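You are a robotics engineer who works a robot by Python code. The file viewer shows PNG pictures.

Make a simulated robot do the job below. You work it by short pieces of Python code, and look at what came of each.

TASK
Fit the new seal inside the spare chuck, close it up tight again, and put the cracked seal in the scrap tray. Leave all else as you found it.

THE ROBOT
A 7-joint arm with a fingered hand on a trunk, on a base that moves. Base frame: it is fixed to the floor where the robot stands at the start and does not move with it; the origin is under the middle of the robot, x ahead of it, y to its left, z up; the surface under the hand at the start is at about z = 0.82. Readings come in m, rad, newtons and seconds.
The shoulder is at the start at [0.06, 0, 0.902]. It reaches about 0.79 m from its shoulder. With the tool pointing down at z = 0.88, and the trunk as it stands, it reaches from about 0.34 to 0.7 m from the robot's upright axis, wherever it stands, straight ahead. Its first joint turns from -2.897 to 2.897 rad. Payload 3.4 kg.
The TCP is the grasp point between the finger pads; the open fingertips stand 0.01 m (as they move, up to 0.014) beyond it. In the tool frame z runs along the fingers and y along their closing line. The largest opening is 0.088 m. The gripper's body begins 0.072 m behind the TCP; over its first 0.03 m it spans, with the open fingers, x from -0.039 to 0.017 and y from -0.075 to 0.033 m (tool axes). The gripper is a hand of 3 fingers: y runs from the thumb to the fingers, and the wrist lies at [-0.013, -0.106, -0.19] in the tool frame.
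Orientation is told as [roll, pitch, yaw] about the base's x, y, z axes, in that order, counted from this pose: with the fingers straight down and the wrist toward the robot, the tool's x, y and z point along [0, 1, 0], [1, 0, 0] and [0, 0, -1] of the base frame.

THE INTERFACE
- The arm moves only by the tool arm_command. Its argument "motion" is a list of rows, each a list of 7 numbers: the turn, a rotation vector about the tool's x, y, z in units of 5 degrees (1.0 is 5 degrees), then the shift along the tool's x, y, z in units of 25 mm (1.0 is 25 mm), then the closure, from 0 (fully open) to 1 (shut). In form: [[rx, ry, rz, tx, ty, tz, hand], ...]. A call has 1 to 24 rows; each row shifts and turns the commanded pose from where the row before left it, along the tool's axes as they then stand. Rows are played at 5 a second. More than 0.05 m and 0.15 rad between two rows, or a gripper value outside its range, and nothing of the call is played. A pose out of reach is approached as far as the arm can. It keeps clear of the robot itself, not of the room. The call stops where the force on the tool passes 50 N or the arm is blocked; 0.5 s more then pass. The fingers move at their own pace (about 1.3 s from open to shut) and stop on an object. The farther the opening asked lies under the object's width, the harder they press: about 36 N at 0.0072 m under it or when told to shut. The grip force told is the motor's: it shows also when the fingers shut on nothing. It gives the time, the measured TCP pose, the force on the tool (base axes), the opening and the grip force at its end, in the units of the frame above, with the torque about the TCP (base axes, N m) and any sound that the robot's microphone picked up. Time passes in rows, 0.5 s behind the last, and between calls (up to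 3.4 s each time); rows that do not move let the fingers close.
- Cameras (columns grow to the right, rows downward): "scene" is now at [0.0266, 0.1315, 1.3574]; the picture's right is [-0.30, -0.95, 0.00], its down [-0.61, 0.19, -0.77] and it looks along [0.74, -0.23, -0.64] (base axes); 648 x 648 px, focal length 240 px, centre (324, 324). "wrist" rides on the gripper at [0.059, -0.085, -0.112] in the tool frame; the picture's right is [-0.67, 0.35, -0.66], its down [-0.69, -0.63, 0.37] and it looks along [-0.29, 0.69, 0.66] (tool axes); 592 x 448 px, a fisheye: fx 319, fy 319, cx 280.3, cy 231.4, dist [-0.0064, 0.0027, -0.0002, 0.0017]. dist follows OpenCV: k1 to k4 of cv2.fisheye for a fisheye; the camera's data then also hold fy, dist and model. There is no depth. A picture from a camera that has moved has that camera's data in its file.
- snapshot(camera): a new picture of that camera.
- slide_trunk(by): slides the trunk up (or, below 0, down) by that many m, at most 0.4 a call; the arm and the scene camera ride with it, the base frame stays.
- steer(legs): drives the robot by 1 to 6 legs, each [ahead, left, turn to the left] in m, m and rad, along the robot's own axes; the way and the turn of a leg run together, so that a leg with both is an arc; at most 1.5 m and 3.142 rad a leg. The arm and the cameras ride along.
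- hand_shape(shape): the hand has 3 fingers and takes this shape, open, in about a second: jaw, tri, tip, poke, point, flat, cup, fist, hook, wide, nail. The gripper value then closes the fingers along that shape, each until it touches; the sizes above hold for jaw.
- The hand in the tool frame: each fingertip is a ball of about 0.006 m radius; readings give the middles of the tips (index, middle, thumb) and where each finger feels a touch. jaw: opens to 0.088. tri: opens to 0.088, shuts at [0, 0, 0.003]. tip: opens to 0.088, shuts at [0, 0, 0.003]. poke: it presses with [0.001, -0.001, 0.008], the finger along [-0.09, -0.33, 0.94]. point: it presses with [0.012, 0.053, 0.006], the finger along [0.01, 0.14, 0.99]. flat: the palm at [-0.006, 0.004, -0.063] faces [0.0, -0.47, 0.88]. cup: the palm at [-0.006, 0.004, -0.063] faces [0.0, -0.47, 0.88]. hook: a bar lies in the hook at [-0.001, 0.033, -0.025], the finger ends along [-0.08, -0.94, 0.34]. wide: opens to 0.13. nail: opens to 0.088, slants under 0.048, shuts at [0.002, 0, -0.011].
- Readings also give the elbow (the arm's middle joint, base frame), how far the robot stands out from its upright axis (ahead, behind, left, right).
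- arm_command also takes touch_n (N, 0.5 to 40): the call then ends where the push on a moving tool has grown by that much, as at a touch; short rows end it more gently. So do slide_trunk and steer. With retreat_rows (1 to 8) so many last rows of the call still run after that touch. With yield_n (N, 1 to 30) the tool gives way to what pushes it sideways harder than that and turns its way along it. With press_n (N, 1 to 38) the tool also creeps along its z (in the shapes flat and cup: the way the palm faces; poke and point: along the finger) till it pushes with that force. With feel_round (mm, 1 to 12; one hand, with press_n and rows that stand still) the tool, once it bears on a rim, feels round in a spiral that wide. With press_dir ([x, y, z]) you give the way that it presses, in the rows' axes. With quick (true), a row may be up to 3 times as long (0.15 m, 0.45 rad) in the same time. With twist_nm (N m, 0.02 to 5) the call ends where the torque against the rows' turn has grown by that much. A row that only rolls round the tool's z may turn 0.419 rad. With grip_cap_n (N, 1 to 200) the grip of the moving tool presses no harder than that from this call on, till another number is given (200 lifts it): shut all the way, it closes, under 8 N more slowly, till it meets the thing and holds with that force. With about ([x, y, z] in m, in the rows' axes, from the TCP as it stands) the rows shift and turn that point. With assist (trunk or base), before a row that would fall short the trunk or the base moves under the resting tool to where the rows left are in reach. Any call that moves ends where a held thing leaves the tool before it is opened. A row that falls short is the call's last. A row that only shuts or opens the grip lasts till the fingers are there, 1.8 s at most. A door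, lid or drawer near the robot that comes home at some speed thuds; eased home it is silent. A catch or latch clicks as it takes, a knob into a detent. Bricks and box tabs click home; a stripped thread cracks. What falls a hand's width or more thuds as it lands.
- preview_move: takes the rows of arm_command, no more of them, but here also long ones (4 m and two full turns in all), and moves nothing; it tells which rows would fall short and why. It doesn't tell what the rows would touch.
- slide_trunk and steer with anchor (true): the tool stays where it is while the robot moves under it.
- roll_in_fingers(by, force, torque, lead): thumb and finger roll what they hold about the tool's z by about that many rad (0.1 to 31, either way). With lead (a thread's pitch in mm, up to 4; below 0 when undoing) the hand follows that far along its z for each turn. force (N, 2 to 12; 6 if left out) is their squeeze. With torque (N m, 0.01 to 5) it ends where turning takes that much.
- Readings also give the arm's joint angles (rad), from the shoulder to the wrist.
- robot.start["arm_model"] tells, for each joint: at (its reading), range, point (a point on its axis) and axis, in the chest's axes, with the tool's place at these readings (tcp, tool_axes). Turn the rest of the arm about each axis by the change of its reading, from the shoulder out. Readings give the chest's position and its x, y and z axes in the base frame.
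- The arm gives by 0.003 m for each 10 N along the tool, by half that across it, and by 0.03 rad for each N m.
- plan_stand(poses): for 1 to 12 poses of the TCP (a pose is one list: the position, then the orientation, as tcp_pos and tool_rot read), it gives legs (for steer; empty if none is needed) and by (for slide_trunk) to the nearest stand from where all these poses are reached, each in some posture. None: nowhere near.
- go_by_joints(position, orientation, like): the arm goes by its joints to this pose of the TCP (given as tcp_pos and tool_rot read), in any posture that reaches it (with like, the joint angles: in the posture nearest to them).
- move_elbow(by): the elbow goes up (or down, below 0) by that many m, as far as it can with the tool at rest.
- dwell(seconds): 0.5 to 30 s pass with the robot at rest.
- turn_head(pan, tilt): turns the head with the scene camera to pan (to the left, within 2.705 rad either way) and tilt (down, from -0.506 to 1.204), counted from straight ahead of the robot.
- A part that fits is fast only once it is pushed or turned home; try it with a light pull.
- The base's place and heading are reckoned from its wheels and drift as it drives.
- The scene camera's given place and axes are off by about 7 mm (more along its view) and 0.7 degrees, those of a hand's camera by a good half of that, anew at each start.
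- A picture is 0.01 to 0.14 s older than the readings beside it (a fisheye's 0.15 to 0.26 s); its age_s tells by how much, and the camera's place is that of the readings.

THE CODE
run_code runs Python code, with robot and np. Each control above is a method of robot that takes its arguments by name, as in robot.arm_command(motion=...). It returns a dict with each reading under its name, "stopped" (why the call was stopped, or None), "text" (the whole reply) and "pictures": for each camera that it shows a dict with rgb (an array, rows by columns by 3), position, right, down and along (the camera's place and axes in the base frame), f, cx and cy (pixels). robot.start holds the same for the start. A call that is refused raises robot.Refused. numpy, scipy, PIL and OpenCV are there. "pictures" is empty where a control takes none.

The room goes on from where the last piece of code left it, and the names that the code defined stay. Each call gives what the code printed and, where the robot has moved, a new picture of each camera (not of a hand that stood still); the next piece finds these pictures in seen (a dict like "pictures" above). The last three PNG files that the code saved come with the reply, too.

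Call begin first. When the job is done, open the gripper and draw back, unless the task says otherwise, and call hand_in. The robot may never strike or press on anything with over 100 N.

Request:
begin()

```text
The code runs in /workdir/runs/start0.
time: 0.0
tcp_pos: [0.4641, 0.0178, 1.016]
tool_rot: [0.001, -0.001, 0.0]
ft_force: [0.5, -0.3, 0.3]
ft_torque: [0.0, -0.03, -0.01]
finger_gap: 0.0876
gripper_force: 0.0
shape: jaw
fingertips: [[0.0043, 0.0486, 0.0029], [-0.0097, 0.0503, 0.0032], [-0.0001, -0.0498, 0.0005]]
joint angles: [0.012, -0.171, 0.023, 1.719, -0.003, 0.946, 0.012]
elbow: [0.0487, 0.0005, 1.1663]
trunk travel left (down, up): [-0.375, 0.215]
robot x, y, heading: [-0.0013, -0.0014, -0.003]
stands out: [0.529, 0.245, 0.241, 0.237]
chest position: [-0.0003, 0.0003, 0.9007]
chest axes: [[1.0, 0.0, 0.0005], [0.0, 1.0, -0.0005], [-0.0005, 0.0005, 1.0]]
head pan, tilt: [-0.302, 0.693]
at 0 s; pictures: scene, wrist
```

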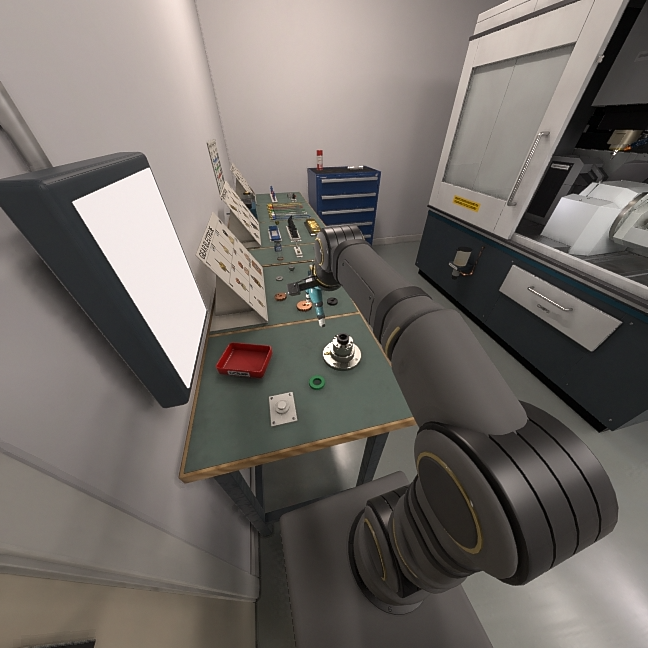

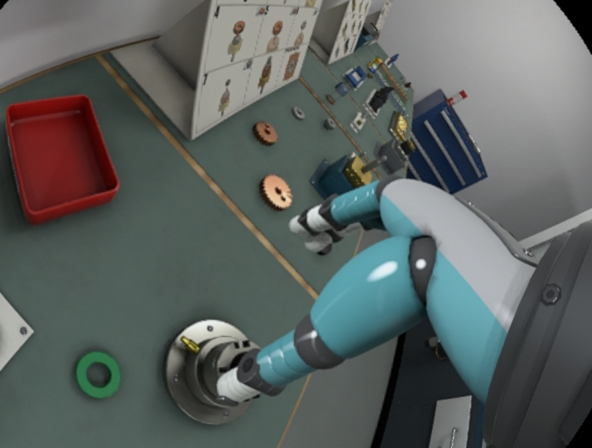

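```python
from PIL import Image
import cv2
print(robot.start.keys())
for k,v in robot.start['pictures'].items():
    print(k, {a:b for a,b in v.items() if a!='rgb'})
print(robot.start['arm_model'])
def crop(p, x0,y0,x1,y1, s, name):
    im=Image.fromarray(p['rgb'].astype(np.uint8)).crop((x0,y0,x1,y1))
    im=im.resize((int((x1-x0)*s),int((y1-y0)*s)),Image.LANCZOS); im.save(name)
P=robot.start['pictures']
crop(P['scene'],200,290,420,450,5,'a.png')
crop(P['wrist'],0,260,300,448,4,'b.png')
```

```text
dict_keys(['stopped', 'text', 'time', 'tcp_pos', 'tool_rot', 'ft_force', 'ft_torque', 'finger_gap', 'gripper_force', 'shape', 'fingertips', 'joint angles', 'elbow', 'trunk travel left (down, up)', 'robot x, y, heading', 'stands out', 'chest position', 'chest axes', 'head pan, tilt', 'pictures', 'arm_model'])
scene {'position': array([0.0266, 0.1315, 1.3574]), 'right': array([-2.973e-01, -9.548e-01,  4.000e-04]), 'down': array([-0.6091,  0.1894, -0.7701]), 'along': array([ 0.7352, -0.2292, -0.6379]), 'f': 240.4, 'cx': 324.0, 'cy': 324.0, 'age_s': 0.029}
wrist {'position': array([0.3793, 0.0768, 1.1263]), 'right': array([ 0.3487, -0.6696,  0.6558]), 'down': array([-0.6299, -0.6856, -0.3651]), 'along': array([ 0.6941, -0.2858, -0.6607]), 'f': 319.0, 'cx': 280.3, 'cy': 231.4, 'fy': 319.0, 'dist': array([-0.0064,  0.0027, -0.0002,  0.0017]), 'model': 'fisheye', 'age_s': 0.195}
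{'at': [0.01239, -0.17052, 0.02304, 1.72002, -0.00367, 0.94632, 0.01274], 'range': [[-2.86234, 2.86234], [-1.46608, 2.05949], [-2.56563, 2.56563], [0.03491, 2.56563], [-2.86234, 2.86234], [-2.00713, 2.00713], [-3.00197, 3.00197]], 'point': [[0.0604, -0.0004, -0.1532], [0.0605, -0.0005, 0.0003], [0.0473, -0.0004, 0.0773], [0.0502, 0.0003, 0.2627], [0.1489, 0.0014, 0.299], [0.36, 0.0036, 0.3034], [0.4021, 0.0036, 0.2475]], 'axis': [[-0.0005, 0.0005, -1.0], [0.0125, 0.9999, 0.0005], [-0.1691, 0.0016, 0.9856], [-0.0102, 0.9999, -0.0034], [0.9997, 0.0103, 0.0207], [-0.0102, 0.9999, -0.0071], [0.6013, 0.0004, -0.799]], 'slides': [False, False, False, False, False, False, False], 'tcp': [0.4658, 0.0164, 0.1136], 'tool_axes': [[0.0, 1.0, 0.0005], [1.0, 0.0, -0.0006], [-0.0006, 0.0005, -1.0]]}
at 0 s; pictures: a.png, b.png
```

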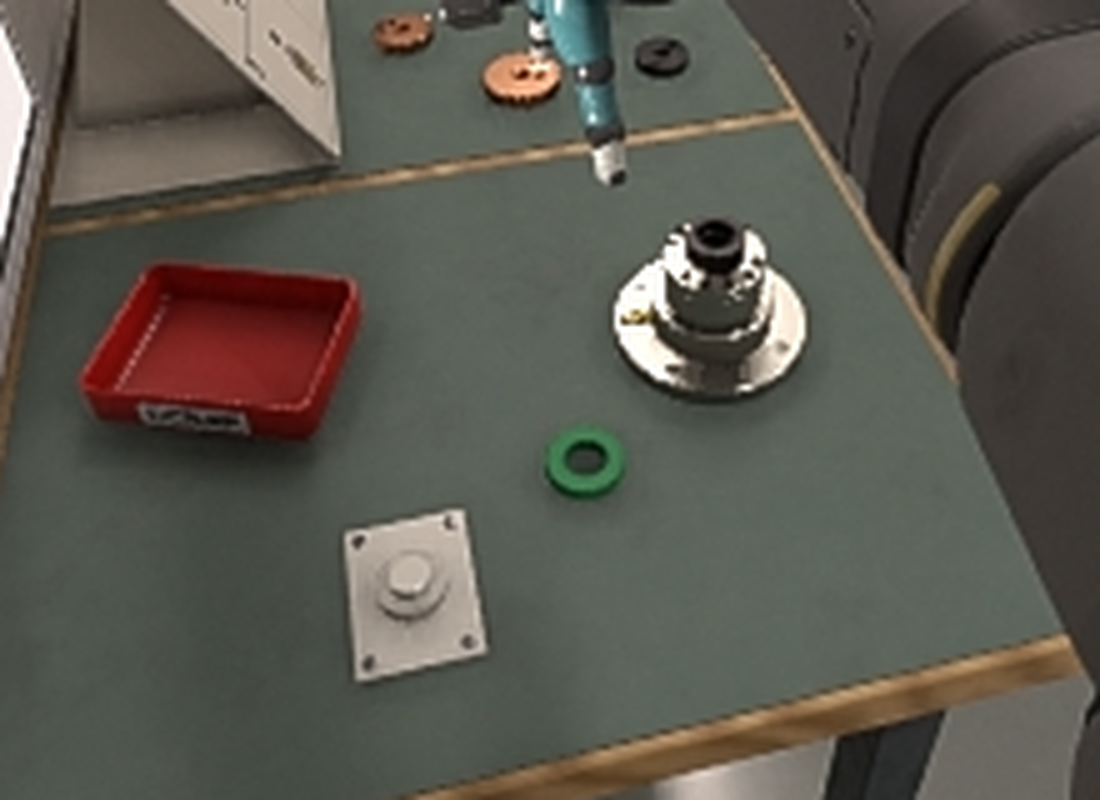

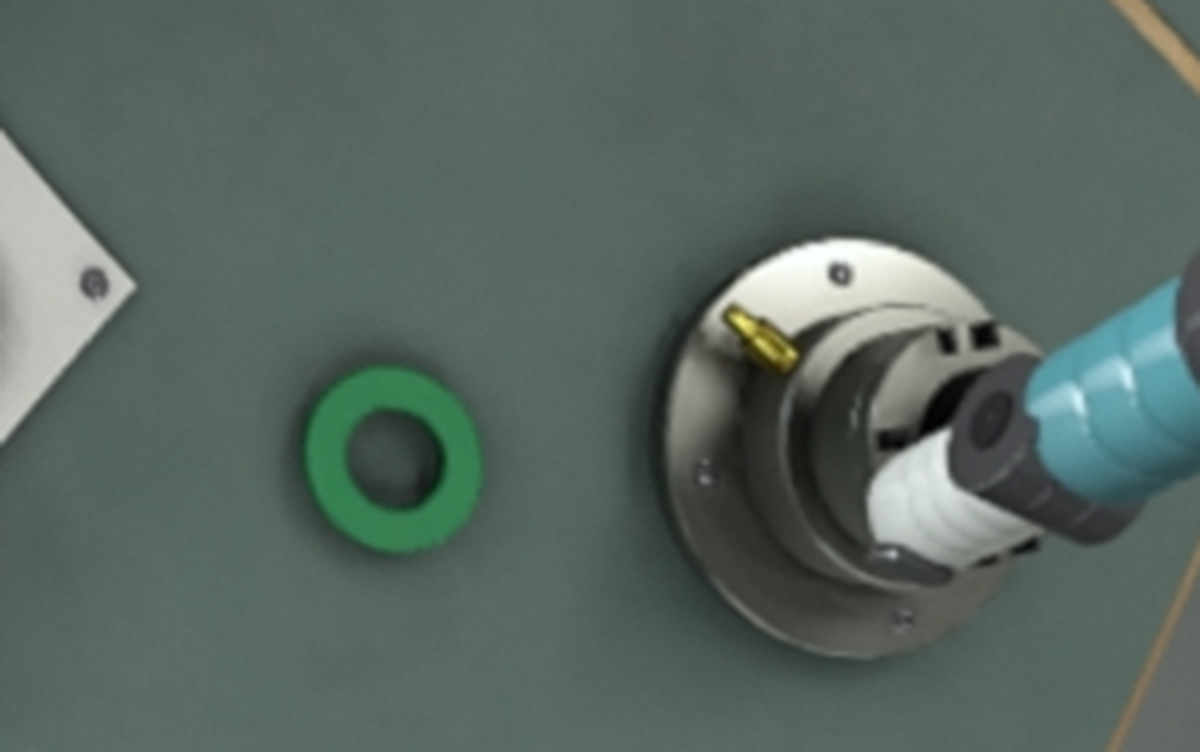

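```python
from scipy.spatial.transform import Rotation as Rot
R0=np.array([[0,1,0],[1,0,0],[0,0,-1.]]).T
def Rof(rpy): return Rot.from_euler('xyz',rpy).as_matrix()@R0
def rpyof(R): return Rot.from_matrix(R@R0.T).as_euler('xyz')
def ray(p,u,v):
    x=(u-p['cx'])/p['f']; y=(v-p['cy'])/p.get('fy',p['f'])
    if p.get('model')=='fisheye':
        td=np.hypot(x,y); k=p['dist']; t=td
        for i in range(10):
            t=td/(1+k[0]*t**2+k[1]*t**4+k[2]*t**6+k[3]*t**8)
        d=np.array([x/td*np.sin(t),y/td*np.sin(t),np.cos(t)]) if td>1e-9 else np.array([0,0,1.])
    else: d=np.array([x,y,1.])
    d=d[0]*p['right']+d[1]*p['down']+d[2]*p['along']
    return d/np.linalg.norm(d)
def hit(p,u,v,z):
    d=ray(p,u,v); return p['position']+d*(z-p['position'][2])/d[2]
def proj(p,X):
    X=np.atleast_2d(np.array(X,float))-p['position']
    x=X@p['right'];y=X@p['down'];z=X@p['along']
    if p.get('model')=='fisheye':
        r=np.hypot(x,y)+1e-12; t=np.arctan2(r,z);k=p['dist']
        td=t*(1+k[0]*t**2+k[1]*t**4+k[2]*t**6+k[3]*t**8)
        return np.stack([p['cx']+p['f']*td*x/r,p['cy']+p['fy']*td*y/r],1)
    return np.stack([p['cx']+p['f']*x/z,p['cy']+p['f']*y/z],1)
def tri(obs):
    A=np.zeros((3,3));b=np.zeros(3)
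    for p,u,v in obs:
        d=ray(p,u,v);M=np.eye(3)-np.outer(d,d);A+=M;b+=M@p['position']
    X=np.linalg.solve(A,b)
    return X,[np.linalg.norm(np.cross(X-p['position'],ray(p,u,v))) for p,u,v in obs]
s=P['scene'];w=P['wrist']
print('seal',hit(s,317,382,0.825),hit(w,98.5,374.5,0.825),tri([(s,317.2,382),(w,98.5,374.5)]))
print('chuck flange',hit(s,342,354,0.826), hit(w,212,372,0.826))
print('stub',hit(s,282.5,408.5,0.825))
for uv in [(217,367),(231,343),(272,346),(263,372)]: print('tray',hit(s,*uv,0.85))
print('top',hit(s,343,337,0.89))
print('table',hit(s,415,420,0.82),hit(s,180,478,0.82),hit(s,358,313,0.82))
```

```text
seal [0.41240463 0.03086257 0.825     ] [0.40296276 0.03230439 0.825     ] (array([0.40179695, 0.0337582 , 0.83938965]), [np.float64(0.0006654345183460031), np.float64(0.0006654345183459556)])
chuck flange [ 0.48773991 -0.0690895   0.826     ] [ 0.47340181 -0.06252346  0.826     ]
stub [0.36199523 0.13278888 0.825     ]
tray [0.52271968 0.28169496 0.85      ]
tray [0.60888629 0.24412716 0.85      ]
tray [0.55928543 0.12767685 0.85      ]
tray [0.46815654 0.16411365 0.85      ]
top [ 0.4934856  -0.07101589  0.89      ]
table [ 0.24230833 -0.16127872  0.82      ] [0.27504863 0.35190792 0.82      ] [ 0.66960378 -0.20105393  0.82      ]
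at 0 s; pictures: none, as the robot has not moved
```

```python
S={'last':robot.start,'hand':0.0}
def keep(r,quiet=False):
    S['last']=r
    if not quiet:
        keys=['stopped','tcp_pos','tool_rot','ft_force','ft_torque','finger_gap','gripper_force']
        print({k:(np.round(r[k],4).tolist() if k!='stopped' and k in r else r.get(k)) for k in keys})
        for l in r['text'].split('\n'):
            if not any(l.startswith(k) for k in ['time','tcp_pos','tool_rot','ft_force','ft_torque','finger_gap','gripper_force','shape','fingertips','joint angles','elbow','trunk travel','robot x','stands out','chest','head pan']): print('   >',l)
    return r
def cur(): return np.array(S['last']['tcp_pos']),Rof(S['last']['tool_rot'])
def rows_to(pos,R=None,hand=None,step=0.03,rstep=0.12,start=None):
    p0,Ra=cur() if start is None else start
    if R is None: R=Ra
    if hand is None: hand=S['hand']
    pos=np.array(pos,float)
    rv=Rot.from_matrix(Ra.T@R).as_rotvec()
    n=max(1,int(np.ceil(max(np.linalg.norm(pos-p0)/step,np.linalg.norm(rv)/rstep))))
    rows=[];Rc=Ra.copy()
    for i in range(n):
        t=Rc.T@((pos-p0)/n)
        rows.append(list(rv/n/np.radians(5))+list(t/0.025)+[hand])
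        Rc=Rc@Rot.from_rotvec(rv/n).as_matrix()
    return [[float(x) for x in r] for r in rows]
def goto(pos,R=None,hand=None,step=0.03,rstep=0.12,quiet=False,**kw):
    if hand is not None: S['hand']=hand
    rows=rows_to(pos,R,hand,step,rstep)
    while rows:
        r=robot.arm_command(motion=rows[:24],**kw); rows=rows[24:]
        keep(r,quiet or bool(rows) and not r['stopped'])
        if r['stopped']: break
    return r
def Rd(yaw): return Rof([0,0,yaw])
def snap(c='wrist'):
    r=robot.snapshot(camera=c); return r['pictures'][c]
def zoom(p,X,half,name,size=900):
    u,v=proj(p,X)[0]; u=int(round(u));v=int(round(v))
    crop(p,u-half,v-half,u+half,v+half,size/(2*half),name); print(name,'origin',u-half,v-half,'scale',size/(2*half))
r=goto([0.47,-0.14,1.0],Rd(0))
V={}
V['a']=snap()
zoom(V['a'],[0.47,-0.06,0.87],100,'a.png')
```

```text
{'stopped': None, 'tcp_pos': [0.4699, -0.1398, 0.9997], 'tool_rot': [0.001, -0.002, 0.0], 'ft_force': [-0.3, -0.2, 0.8], 'ft_torque': [-0.02, -0.01, 0.02], 'finger_gap': 0.0877, 'gripper_force': 0.1}
   > joints allow a turn about the tool's z of: [2.269, -1.396]
a.png origin -7 159 scale 4.5
at 2 s; pictures: scene, wrist, a.png
```

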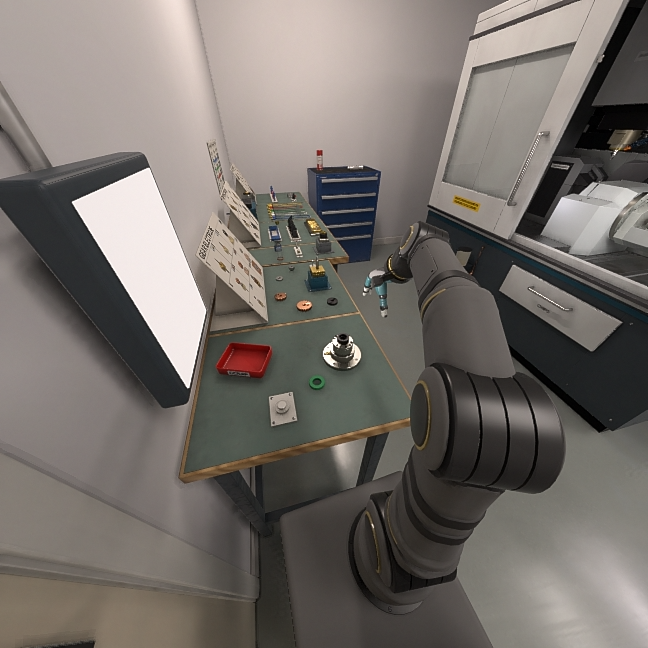

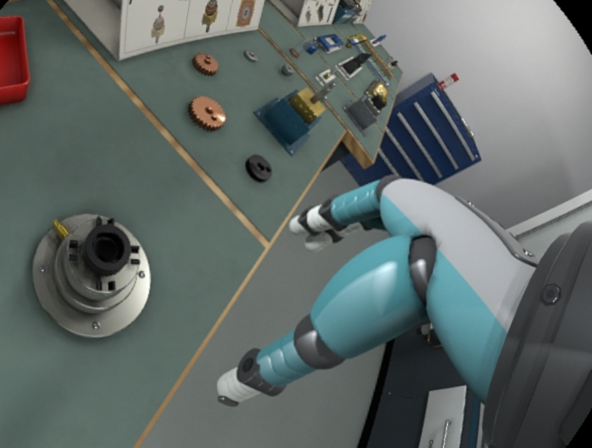

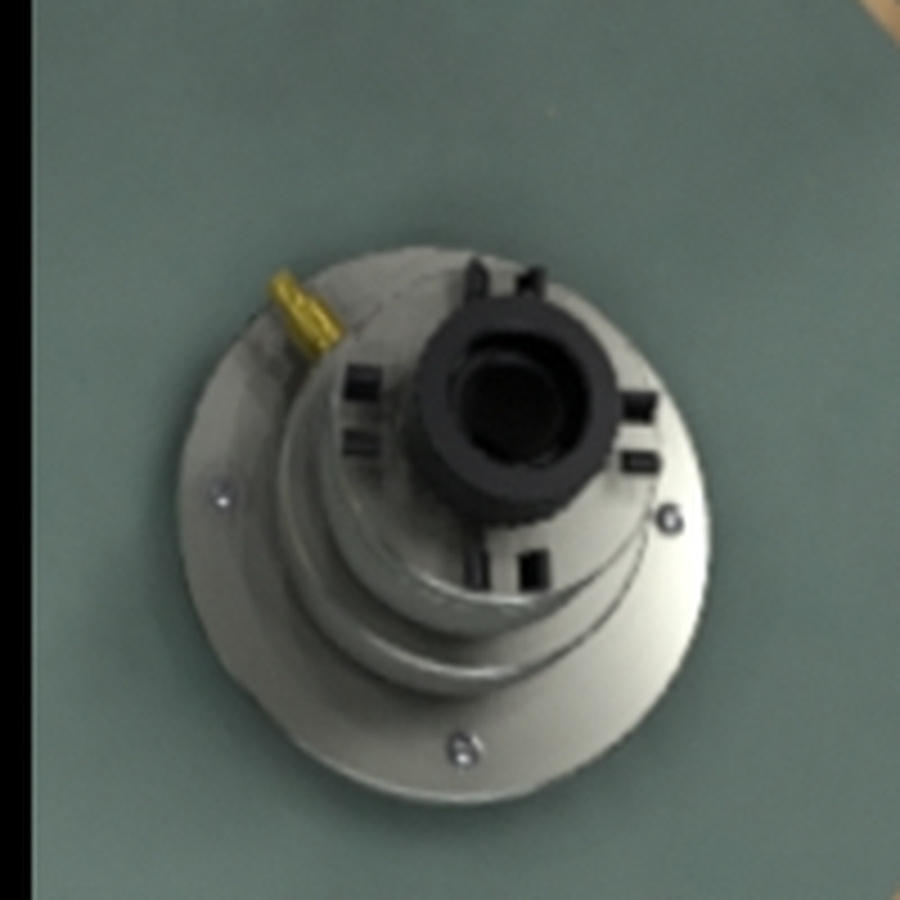

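```python
r=goto([0.44,-0.15,0.92],Rd(0))
V['b']=snap()
zoom(V['b'],[0.473,-0.063,0.87],110,'a.png')
r=goto([0.45,-0.165,0.92],Rof([0,-0.45,0]))
V['c']=snap()
zoom(V['c'],[0.473,-0.063,0.87],110,'b.png')
print(V['c']['position'])
```

```text
{'stopped': None, 'tcp_pos': [0.4412, -0.1514, 0.9191], 'tool_rot': [0.001, -0.002, 0.0], 'ft_force': [-0.1, -0.3, -0.2], 'ft_torque': [0.01, 0.02, 0.01], 'finger_gap': 0.0877, 'gripper_force': 0.1}
   > joints allow a turn about the tool's z of: [2.618, -1.92]
a.png origin 33 65 scale 4.090909090909091
{'stopped': None, 'tcp_pos': [0.4488, -0.1647, 0.9203], 'tool_rot': [-0.004, -0.45, -0.002], 'ft_force': [0.7, -0.4, 0.1], 'ft_torque': [0.04, -0.02, 0.01], 'finger_gap': 0.0875, 'gripper_force': 0.0}
   > joints allow a turn about the tool's z of: [0.524, -2.269]
b.png origin -21 82 scale 4.090909090909091
[ 0.3242 -0.105   0.9831]
at 4 s; pictures: scene, wrist, a.png, b.png
```

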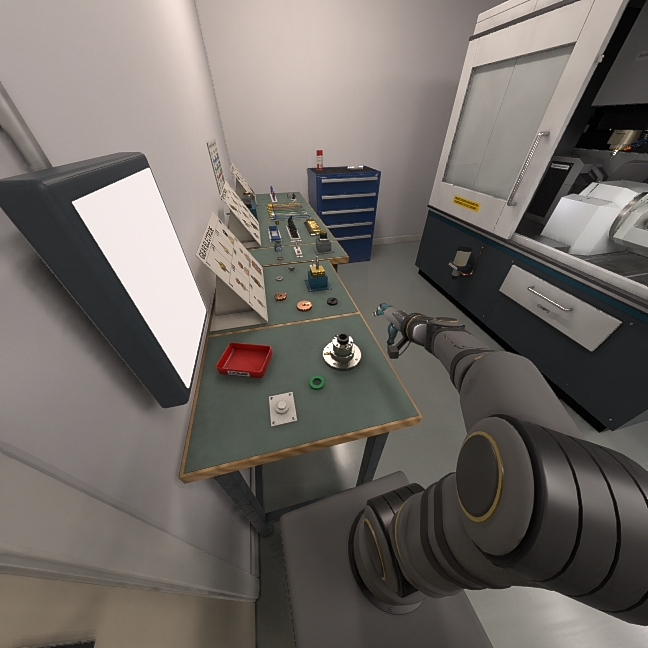

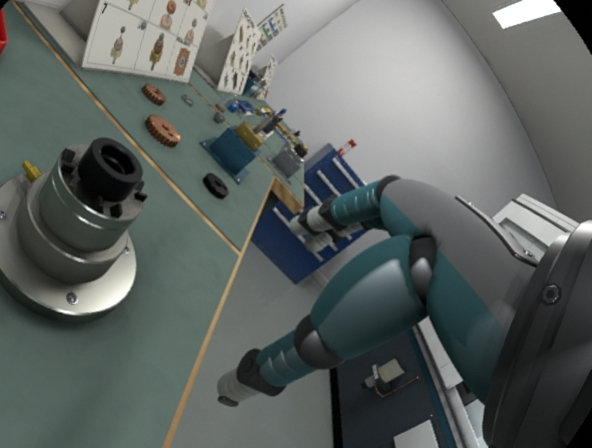

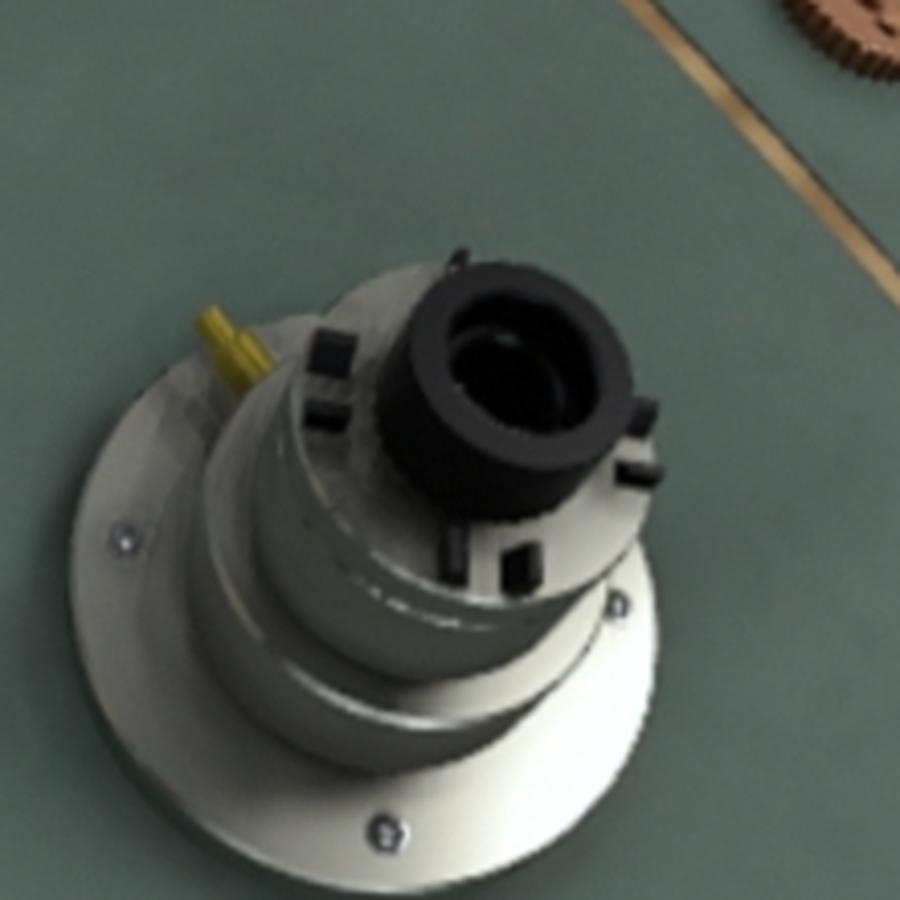

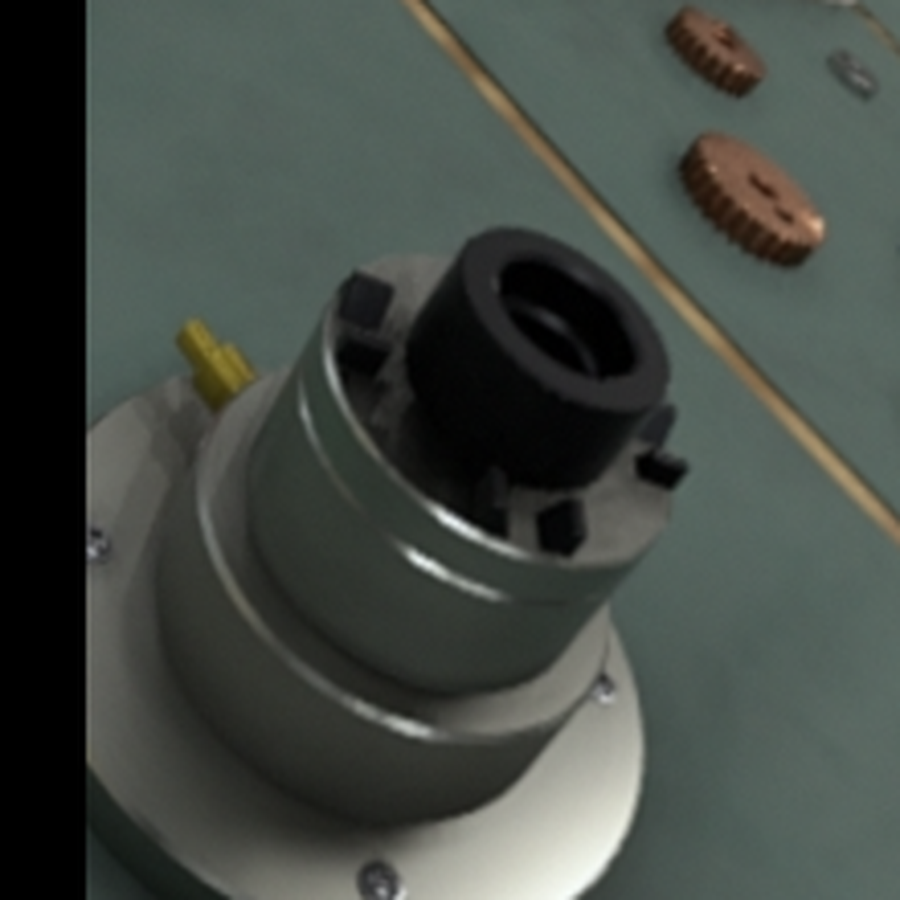

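```python
V['s']=P['wrist']
def px(o,s,u,v): return (o[0]+u/s-0.5,o[1]+v/s-0.5)
O={'a':((-7,159),4.5),'b':((33,65),900/220),'c':((-21,82),900/220),'s':((0,260),4)}
def T(**k):
    X,e=tri([(V[n],*px(*O[n],*uv)) for n,uv in k.items()]); print(np.round(X,4),np.round(e,4)); return X
A=T(a=(222,496),b=(124,539),c=(96,546),s=(704,472))
B=T(a=(463,749),b=(386,833),c=(379,881),s=(903,620))
C=T(a=(668,520),b=(617,606),c=(603,689))
print((A+C)/2, np.linalg.norm(A-C))
T(a=(518,398),b=(522,366),c=(565,320))
T(a=(282,275),b=(211,312),c=(190,325),s=(733,310))
T(a=(535,568),b=(522,560),c=(563,518))
T(a=(362,380),b=(334,345),c=(366,290))
```

```text
[ 0.4437 -0.0296  0.8303] [0.0008 0.0016 0.0017 0.001 ]
[ 0.4391 -0.0952  0.8326] [0.0002 0.0015 0.0007 0.0007]
[ 0.5045 -0.0997  0.832 ] [0.0008 0.0017 0.0018]
[ 0.47410407 -0.06464247  0.8311457 ] 0.0927522290019838
[ 0.4739 -0.0643  0.8966] [0.0007 0.0014 0.0009]
[ 0.4785 -0.0098  0.8429] [0.0008 0.0016 0.0002 0.0009]
[ 0.459  -0.0835  0.8854] [0.0006 0.0013 0.0008]
[ 0.4614 -0.0428  0.8854] [0.0005 0.001  0.0006]
at 4 s; pictures: none, as the robot has not moved
```

```python
CH=np.array([0.474,-0.0645])
goto([0.45,-0.165,0.97],Rd(0),quiet=True)
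def view_at(yaw,off,z,name,c=None):
    c=CH if c is None else c
    R=Rd(yaw); pos=np.array([c[0],c[1],z])-R[:,0]*off[0]-R[:,1]*off[1]
    goto(pos,R); r=robot.dwell(seconds=0.5); keep(r,True); V[name]=snap(); V[name]['tcp']=cur()
    print(np.round(r['joint angles'],2),r['elbow'])
view_at(0.9,(0.075,0.02),0.97,'d'); zoom(V['d'],[*CH,0.86],100,'a.png')
view_at(1.7,(0.075,0.02),0.97,'e'); zoom(V['e'],[*CH,0.86],100,'b.png')
view_at(0.4,(0.075,0.02),0.97,'f')
view_at(-0.9,(0.075,0.02),0.97,'g'); zoom(V['g'],[*CH,0.86],100,'c.png')
```

```text
{'stopped': None, 'tcp_pos': [0.5202, -0.1273, 0.9715], 'tool_rot': [0.006, 0.003, 0.896], 'ft_force': [0.1, -0.6, 0.6], 'ft_torque': [0.01, -0.01, 0.02], 'finger_gap': 0.0875, 'gripper_force': 0.0}
   > joints allow a turn about the tool's z of: [2.967, -0.349]
[ 0.33  0.49 -0.27  1.05  0.77  1.54 -1.45] [0.2026, -0.0589, 1.1146]
a.png origin 18 138 scale 4.5
{'stopped': None, 'tcp_pos': [0.5407, -0.0937, 0.9679], 'tool_rot': [0.002, 0.0, 1.393], 'ft_force': [-0.5, 0.0, 0.5], 'ft_torque': [0.01, 0.02, -0.01], 'finger_gap': 0.0875, 'gripper_force': 0.0}
   > out of reach, approached as far as the arm can: row 5 (row 5: joint 6 at its end (1 is at the shoulder); short by 0.006 m and 0.087 rad)
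   > joints allow a turn about the tool's z of: [0.0, 0.0]
[ 0.39  0.99 -0.09  0.22  0.78  2.   -1.52] [0.276, -0.093, 1.0179]
b.png origin 21 145 scale 4.5
{'stopped': None, 'tcp_pos': [0.4838, -0.1421, 0.9727], 'tool_rot': [-0.002, -0.003, 0.404], 'ft_force': [0.1, -0.2, -0.1], 'ft_torque': [-0.01, -0.01, -0.01], 'finger_gap': 0.0875, 'gripper_force': 0.1}
   > joints allow a turn about the tool's z of: [2.618, -1.047]
[ 0.2   0.16 -0.37  1.51  0.64  1.16 -1.13] [0.1272, -0.028, 1.1573]
{'stopped': None, 'tcp_pos': [0.4044, -0.0966, 0.9717], 'tool_rot': [-0.003, -0.008, -0.899], 'ft_force': [0.5, -0.5, -0.7], 'ft_torque': [0.01, -0.01, 0.0], 'finger_gap': 0.0875, 'gripper_force': 0.0}
   > joints allow a turn about the tool's z of: [1.571, -2.618]
[ 0.31 -0.3   0.19  1.98 -0.46  1.02  0.94] [0.0178, 0.0218, 1.162]
c.png origin 17 136 scale 4.5
at 17 s; pictures: scene, wrist, a.png, b.png, c.png
```

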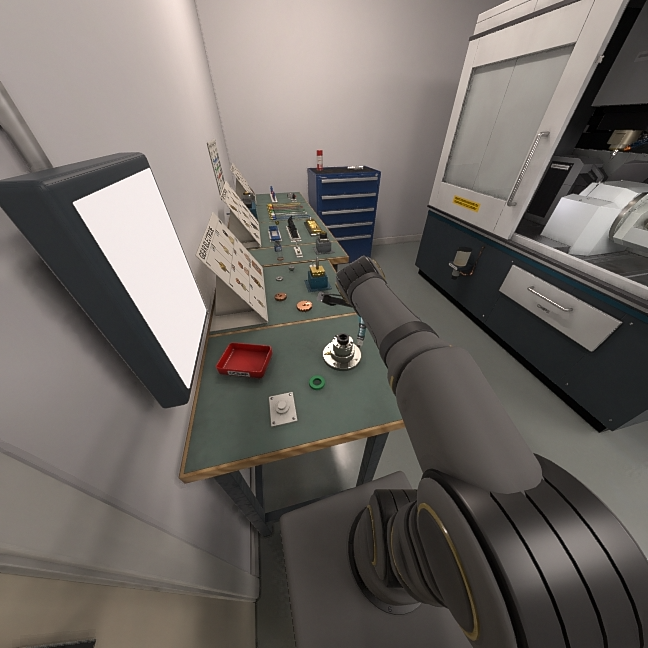

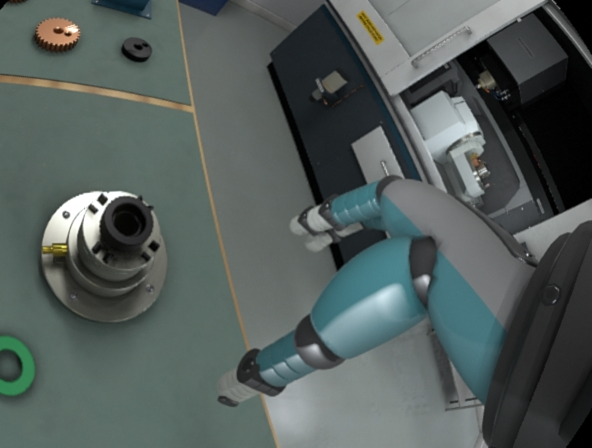

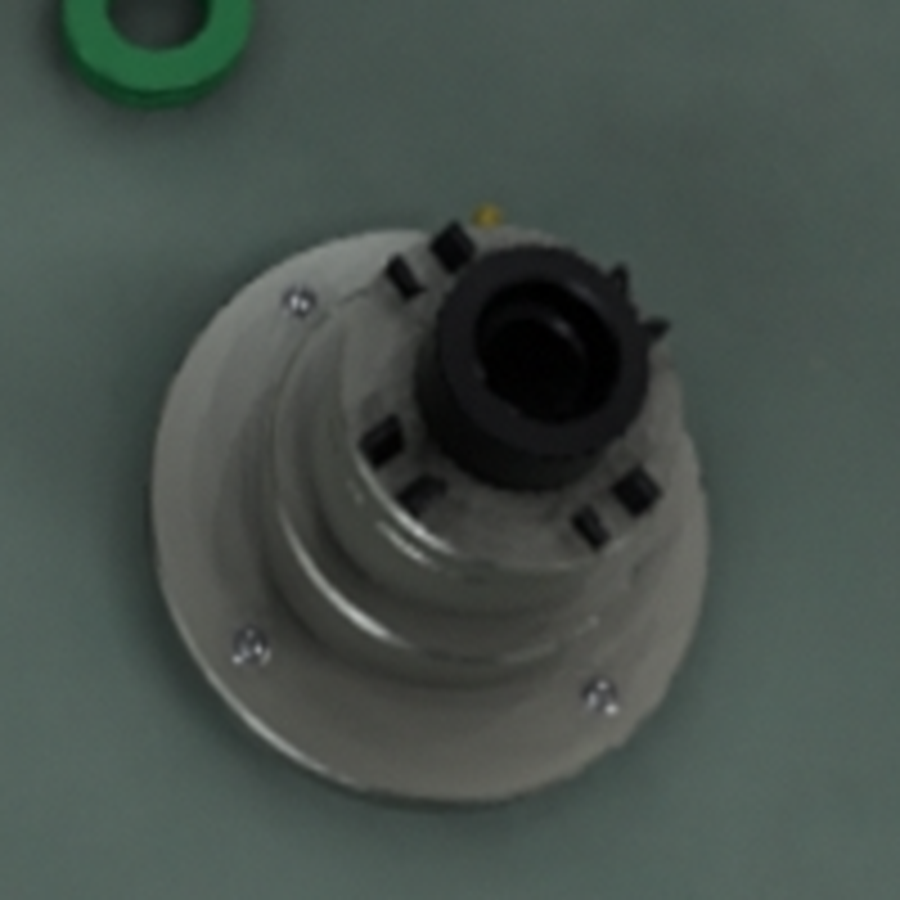

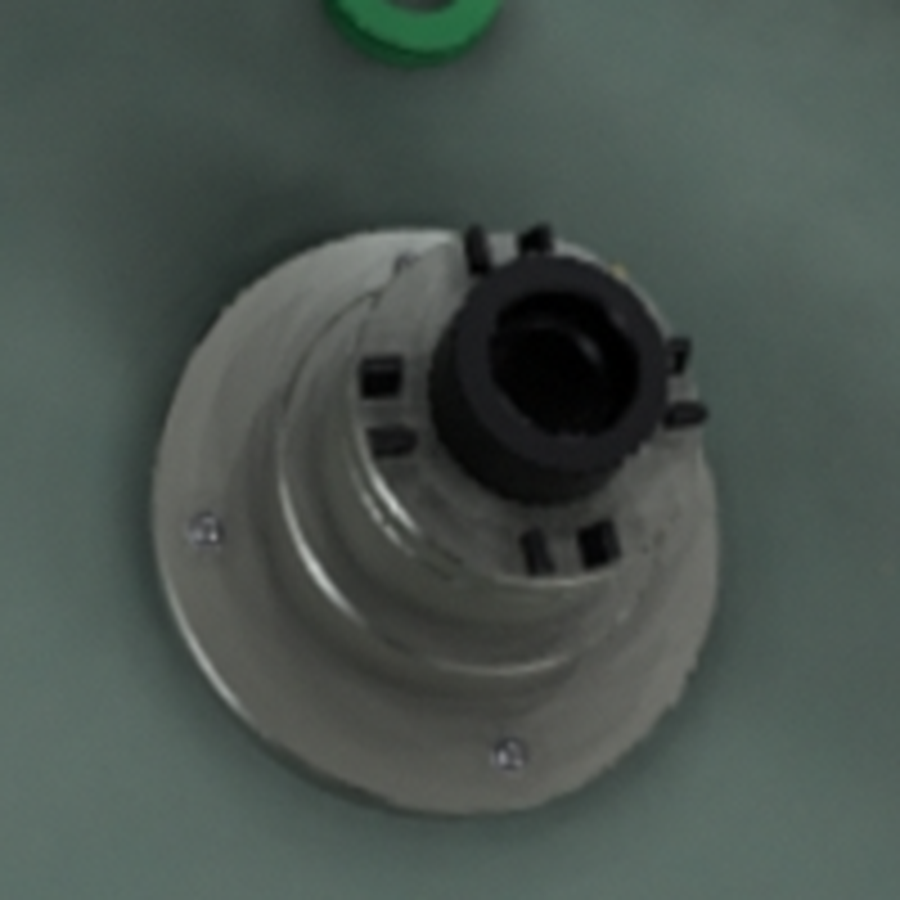

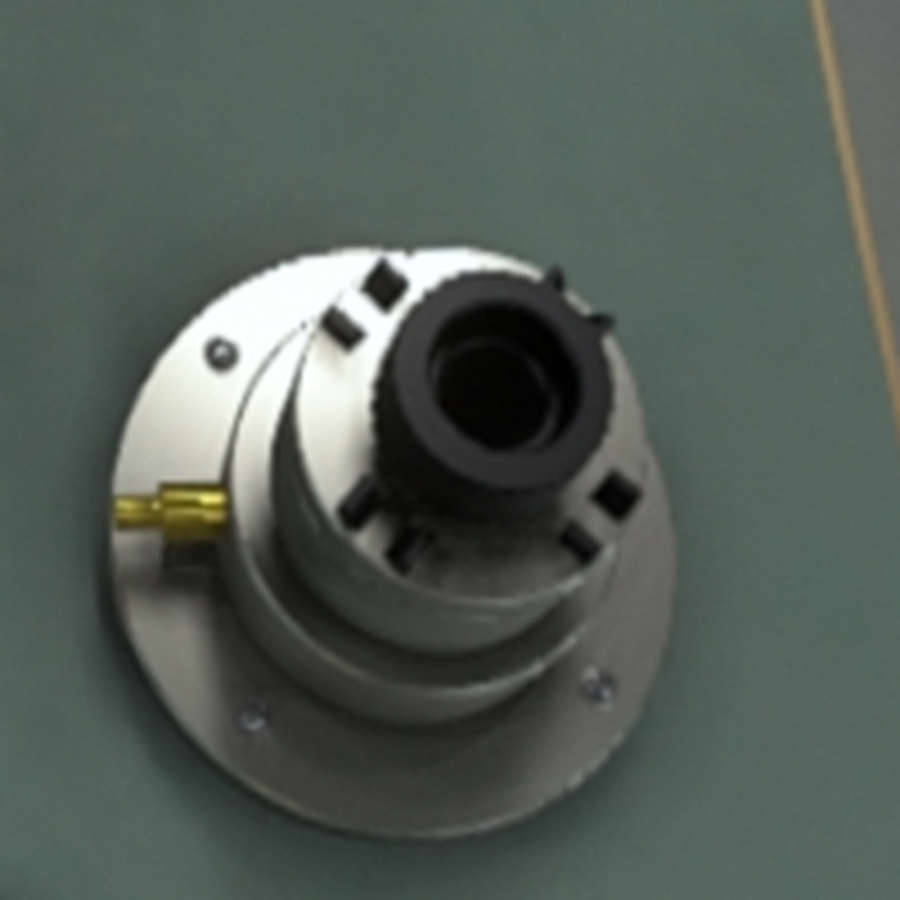

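```python
from scipy.optimize import least_squares
O.update({'d':((18,138),4.5),'e':((21,145),4.5),'g':((17,136),4.5)})
obs={'A':dict(a=(222,496),b=(124,539),c=(96,546),s=(704,472),d=(299,300),g=(254,720)),
'B':dict(a=(463,749),b=(386,833),c=(379,881),s=(903,620),d=(250,648),e=(205,530),g=(598,686)),
'C':dict(a=(668,520),b=(617,606),c=(603,689),d=(601,695),e=(508,755)),
'D':dict(s=(840,273),g=(221,353)),
'top':dict(a=(518,398),b=(522,366),c=(565,320),d=(548,351),e=(563,362),g=(505,378)),
'brass':dict(a=(282,275),b=(211,312),c=(190,325),s=(733,310),g=(117,512),d=(488,212))}
def corr(p,x):
    M=np.array([p['right'],p['down'],p['along']]).T
    u,_,vt=np.linalg.svd(M);M=u@vt
    q=dict(p); q['position']=p['position']+M@x[:3]; M2=M@Rot.from_rotvec(x[3:6]).as_matrix()
    q['right'],q['down'],q['along']=M2.T; return q
names=list(obs)
X0=[tri([(V[n],*px(*O[n],*uv)) for n,uv in obs[k].items()])[0] for k in names]
def res(x):
    r=[]
    for i,k in enumerate(names):
        for n,uv in obs[k].items():
            r+=list((proj(corr(V[n],x[:6]),x[6+3*i:9+3*i])[0]-px(*O[n],*uv))/0.5)
    r+=list(x[:3]/0.003)+list(x[3:6]/0.006)
    return np.array(r)
x0=np.r_[np.zeros(6),np.ravel(X0)]
print('before',np.sqrt(np.mean(res(x0)**2))*.5)
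sol=least_squares(res,x0,x_scale=1e-3,loss='soft_l1');x=sol.x
print('after',np.sqrt(np.mean(res(x)[:-6]**2))*.5); print(np.round(x[:6],4))
for i,k in enumerate(names): print(k,np.round(x[6+3*i:9+3*i],4))
print(np.round(res(x)[:-6].reshape(-1,2)*.5,1).tolist())
cov=np.linalg.inv(sol.jac.T@sol.jac);print(np.round(np.sqrt(np.diag(cov)),4))
CAL=x[:6].copy()
```

```text
before 2.4867812769112554
after 0.838996954795721
[ 0.0008 -0.0053 -0.0041 -0.0045 -0.0055  0.0027]
A [ 0.4435 -0.0243  0.8335]
B [ 0.4391 -0.0904  0.8345]
C [ 0.5063 -0.0945  0.8317]
D [ 0.5081 -0.0268  0.8397]
top [ 0.4748 -0.0592  0.9003]
brass [ 0.4781 -0.0042  0.8464]
[[1.1, -0.2], [1.3, -0.4], [-1.2, -0.4], [-0.4, 0.0], [-0.3, 1.5], [0.3, 0.7], [0.3, -0.0], [1.4, -0.2], [-0.1, 0.1], [-0.6, -0.7], [-0.4, 0.0], [0.4, -0.2], [0.5, 1.0], [0.2, -0.1], [0.6, -0.3], [-3.0, -0.3], [-0.9, 1.3], [-0.1, 0.0], [0.4, -0.7], [0.0, 0.6], [0.3, -0.2], [1.5, -2.4], [-0.2, -0.7], [-1.2, 1.0], [-0.7, 0.4], [-0.9, 1.3], [-0.5, 0.9], [0.2, -1.2], [0.5, -0.1], [-1.3, -0.5], [0.3, 0.7], [0.2, 0.6]]
[0.0013 0.0014 0.001  0.0042 0.0041 0.0033 0.0005 0.0004 0.0013 0.0003
 0.0003 0.0012 0.0005 0.0004 0.0013 0.0025 0.0012 0.0052 0.0004 0.0004
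 0.0012 0.0004 0.0005 0.0012]
at 17 s; pictures: none, as the robot has not moved
```

```python
def C_(p): return corr(p,CAL)
def overlay(p,circles,center,half,name,size=900,pts=[],gamma=0.6,cal=True):
    q=C_(p) if cal else p
    u,v=proj(q,center)[0];u=int(round(u));v=int(round(v));s=size/(2*half)
    im=Image.fromarray((255*(p['rgb']/255.)**gamma).astype(np.uint8)).crop((u-half,v-half,u+half,v+half)).resize((size,size),Image.BICUBIC)
    a=np.array(im)
    for (cx,cy,cz,r) in circles:
        t=np.linspace(0,2*np.pi,60,endpoint=False);X=np.c_[cx+r*np.cos(t),cy+r*np.sin(t),np.full(60,cz)]
        for uu,vv in proj(q,X): cv2.circle(a,(int((uu+.5-u+half)*s),int((vv+.5-v+half)*s)),1,(255,0,0),-1)
    for X in pts:
        uu,vv=proj(q,X)[0]; cv2.circle(a,(int((uu+.5-u+half)*s),int((vv+.5-v+half)*s)),4,(0,255,255),1)
    if name: Image.fromarray(a).save(name); print(name,'origin',u-half,v-half,'scale',s)
    return a
cx,cy=0.4748,-0.0592
circ=[(cx,cy,0.9,0.016),(cx,cy,0.884,0.016),(cx,cy,0.884,0.028),(cx,cy,0.855,0.028),(cx,cy,0.855,0.036),(cx,cy,0.833,0.036),(cx,cy,0.833,0.056)]
overlay(V['b'],circ,[cx,cy,0.87],85,'a.png');overlay(V['c'],circ,[cx,cy,0.87],85,'b.png');overlay(V['g'],circ,[cx,cy,0.87],75,'c.png');
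```

```text
a.png origin 58 93 scale 5.294117647058823
b.png origin 5 111 scale 5.294117647058823
c.png origin 42 162 scale 6.0
at 17 s; pictures: a.png, b.png, c.png
```

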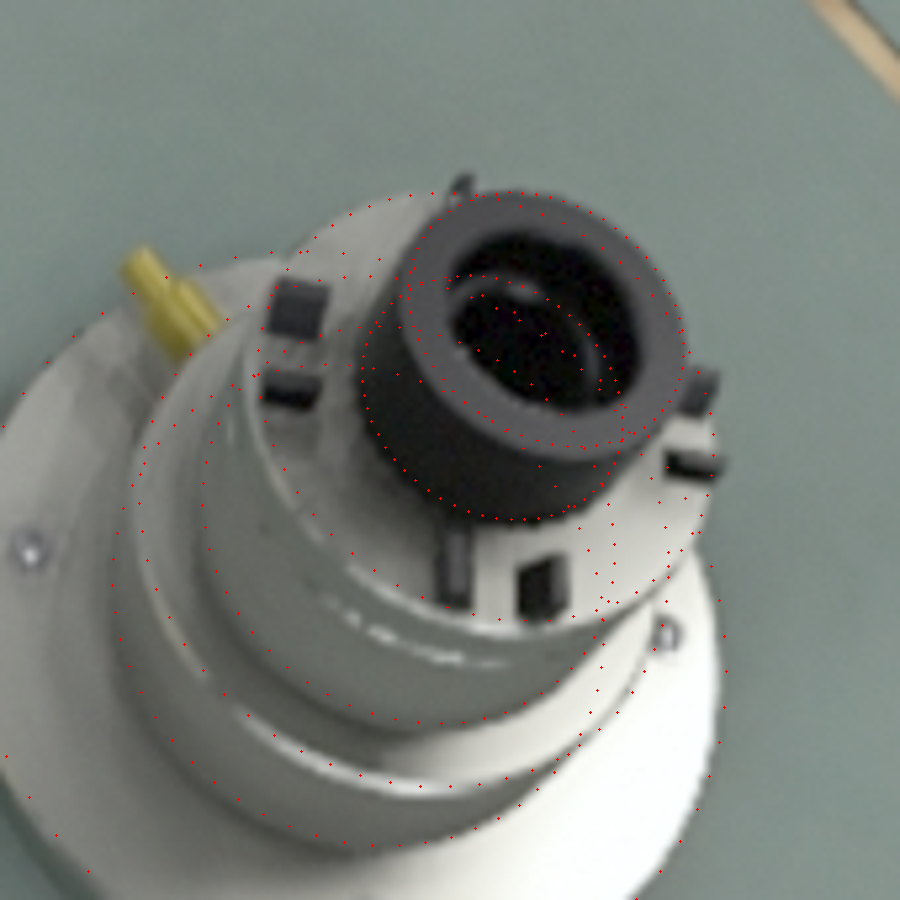

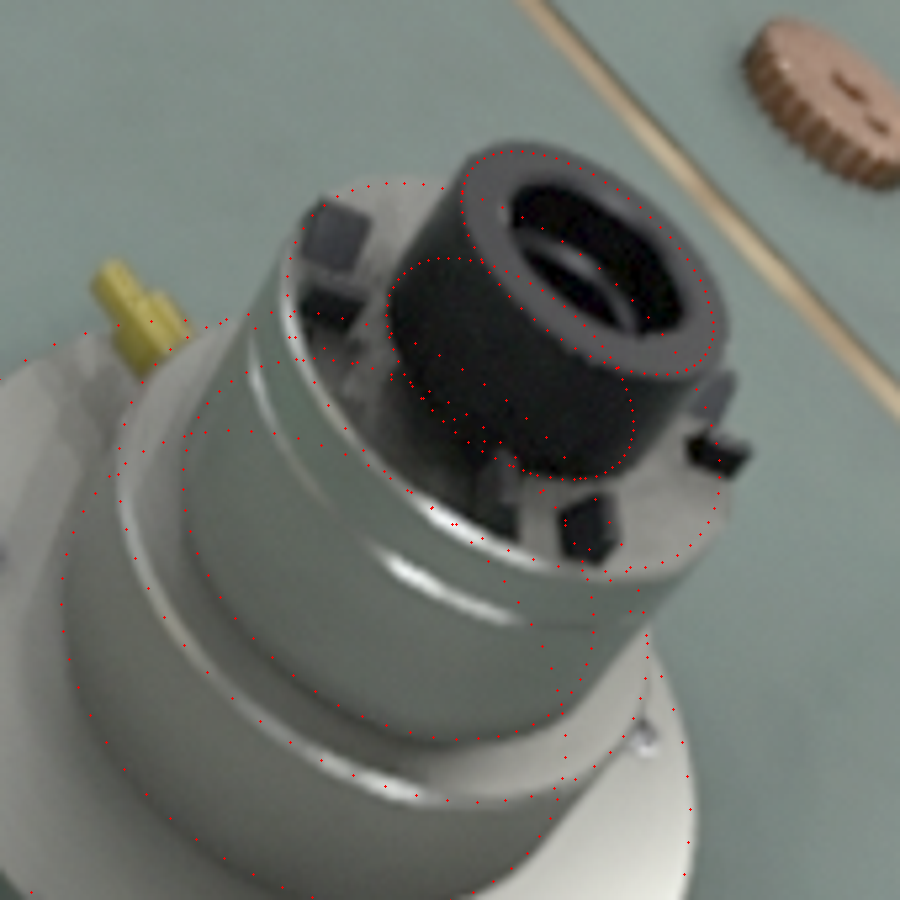

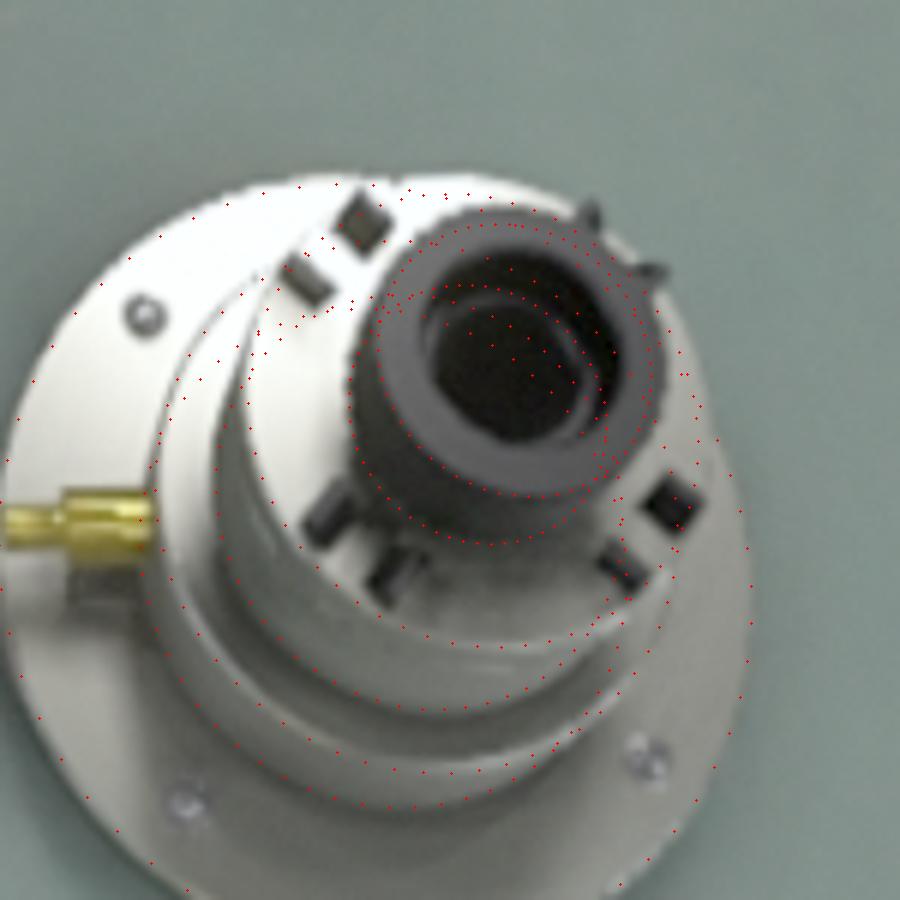

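```python
view_at(0.0,(0.06,0.02),0.97,'h',c=[0.40,0.035])
view_at(0.0,(0.06,0.04),0.90,'i',c=[0.40,0.035])
overlay(V['i'],[],[0.40,0.035,0.83],70,'a.png')
view_at(0.0,(0.07,0.05),0.91,'j',c=[0.352,0.135])
overlay(V['j'],[],[0.352,0.135,0.83],110,'b.png')
view_at(0.0,(0.08,0.03),0.98,'k',c=[0.53,0.2])
overlay(V['k'],[],[0.53,0.2,0.83],130,'c.png');
```

```text
{'stopped': None, 'tcp_pos': [0.3782, -0.0234, 0.9685], 'tool_rot': [0.004, -0.004, -0.005], 'ft_force': [0.6, 0.3, -1.0], 'ft_torque': [-0.02, 0.03, 0.0], 'finger_gap': 0.0875, 'gripper_force': 0.0}
   > joints allow a turn about the tool's z of: [2.269, -1.92]
[-0.1  -0.52 -0.19  2.15 -0.05  0.85 -0.07] [-0.04, -0.0186, 1.1446]
{'stopped': None, 'tcp_pos': [0.3589, -0.0241, 0.8972], 'tool_rot': [0.0, 0.004, 0.002], 'ft_force': [-0.2, -0.1, 0.2], 'ft_torque': [0.03, 0.0, 0.02], 'finger_gap': 0.0875, 'gripper_force': 0.1}
   > joints allow a turn about the tool's z of: [2.793, -3.316]
[-0.09 -0.57 -0.21  2.41 -0.06  0.66 -0.09] [-0.0499, -0.0166, 1.1427]
a.png origin 103 148 scale 6.428571428571429
{'stopped': None, 'tcp_pos': [0.3034, 0.0645, 0.9128], 'tool_rot': [0.006, -0.006, 0.0], 'ft_force': [0.9, 0.6, 0.3], 'ft_torque': [0.0, 0.01, 0.01], 'finger_gap': 0.0875, 'gripper_force': 0.1}
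   > joints allow a turn about the tool's z of: [0.0, -3.84]
[-0.78 -0.86 -0.26  2.51 -0.63  0.98  0.79] [-0.0575, -0.1292, 1.0949]
b.png origin 51 99 scale 4.090909090909091
{'stopped': None, 'tcp_pos': [0.4976, 0.1185, 0.9782], 'tool_rot': [-0.001, 0.0, 0.001], 'ft_force': [0.1, 0.4, 0.5], 'ft_torque': [0.0, 0.0, -0.02], 'finger_gap': 0.0875, 'gripper_force': 0.1}
   > joints allow a turn about the tool's z of: [1.571, -1.92]
[-0.92  0.01 -0.62  1.65 -0.23  0.87  0.39] [0.0956, 0.0131, 1.1629]
c.png origin -16 115 scale 3.4615384615384617
at 27 s; pictures: scene, wrist, a.png, b.png, c.png
```

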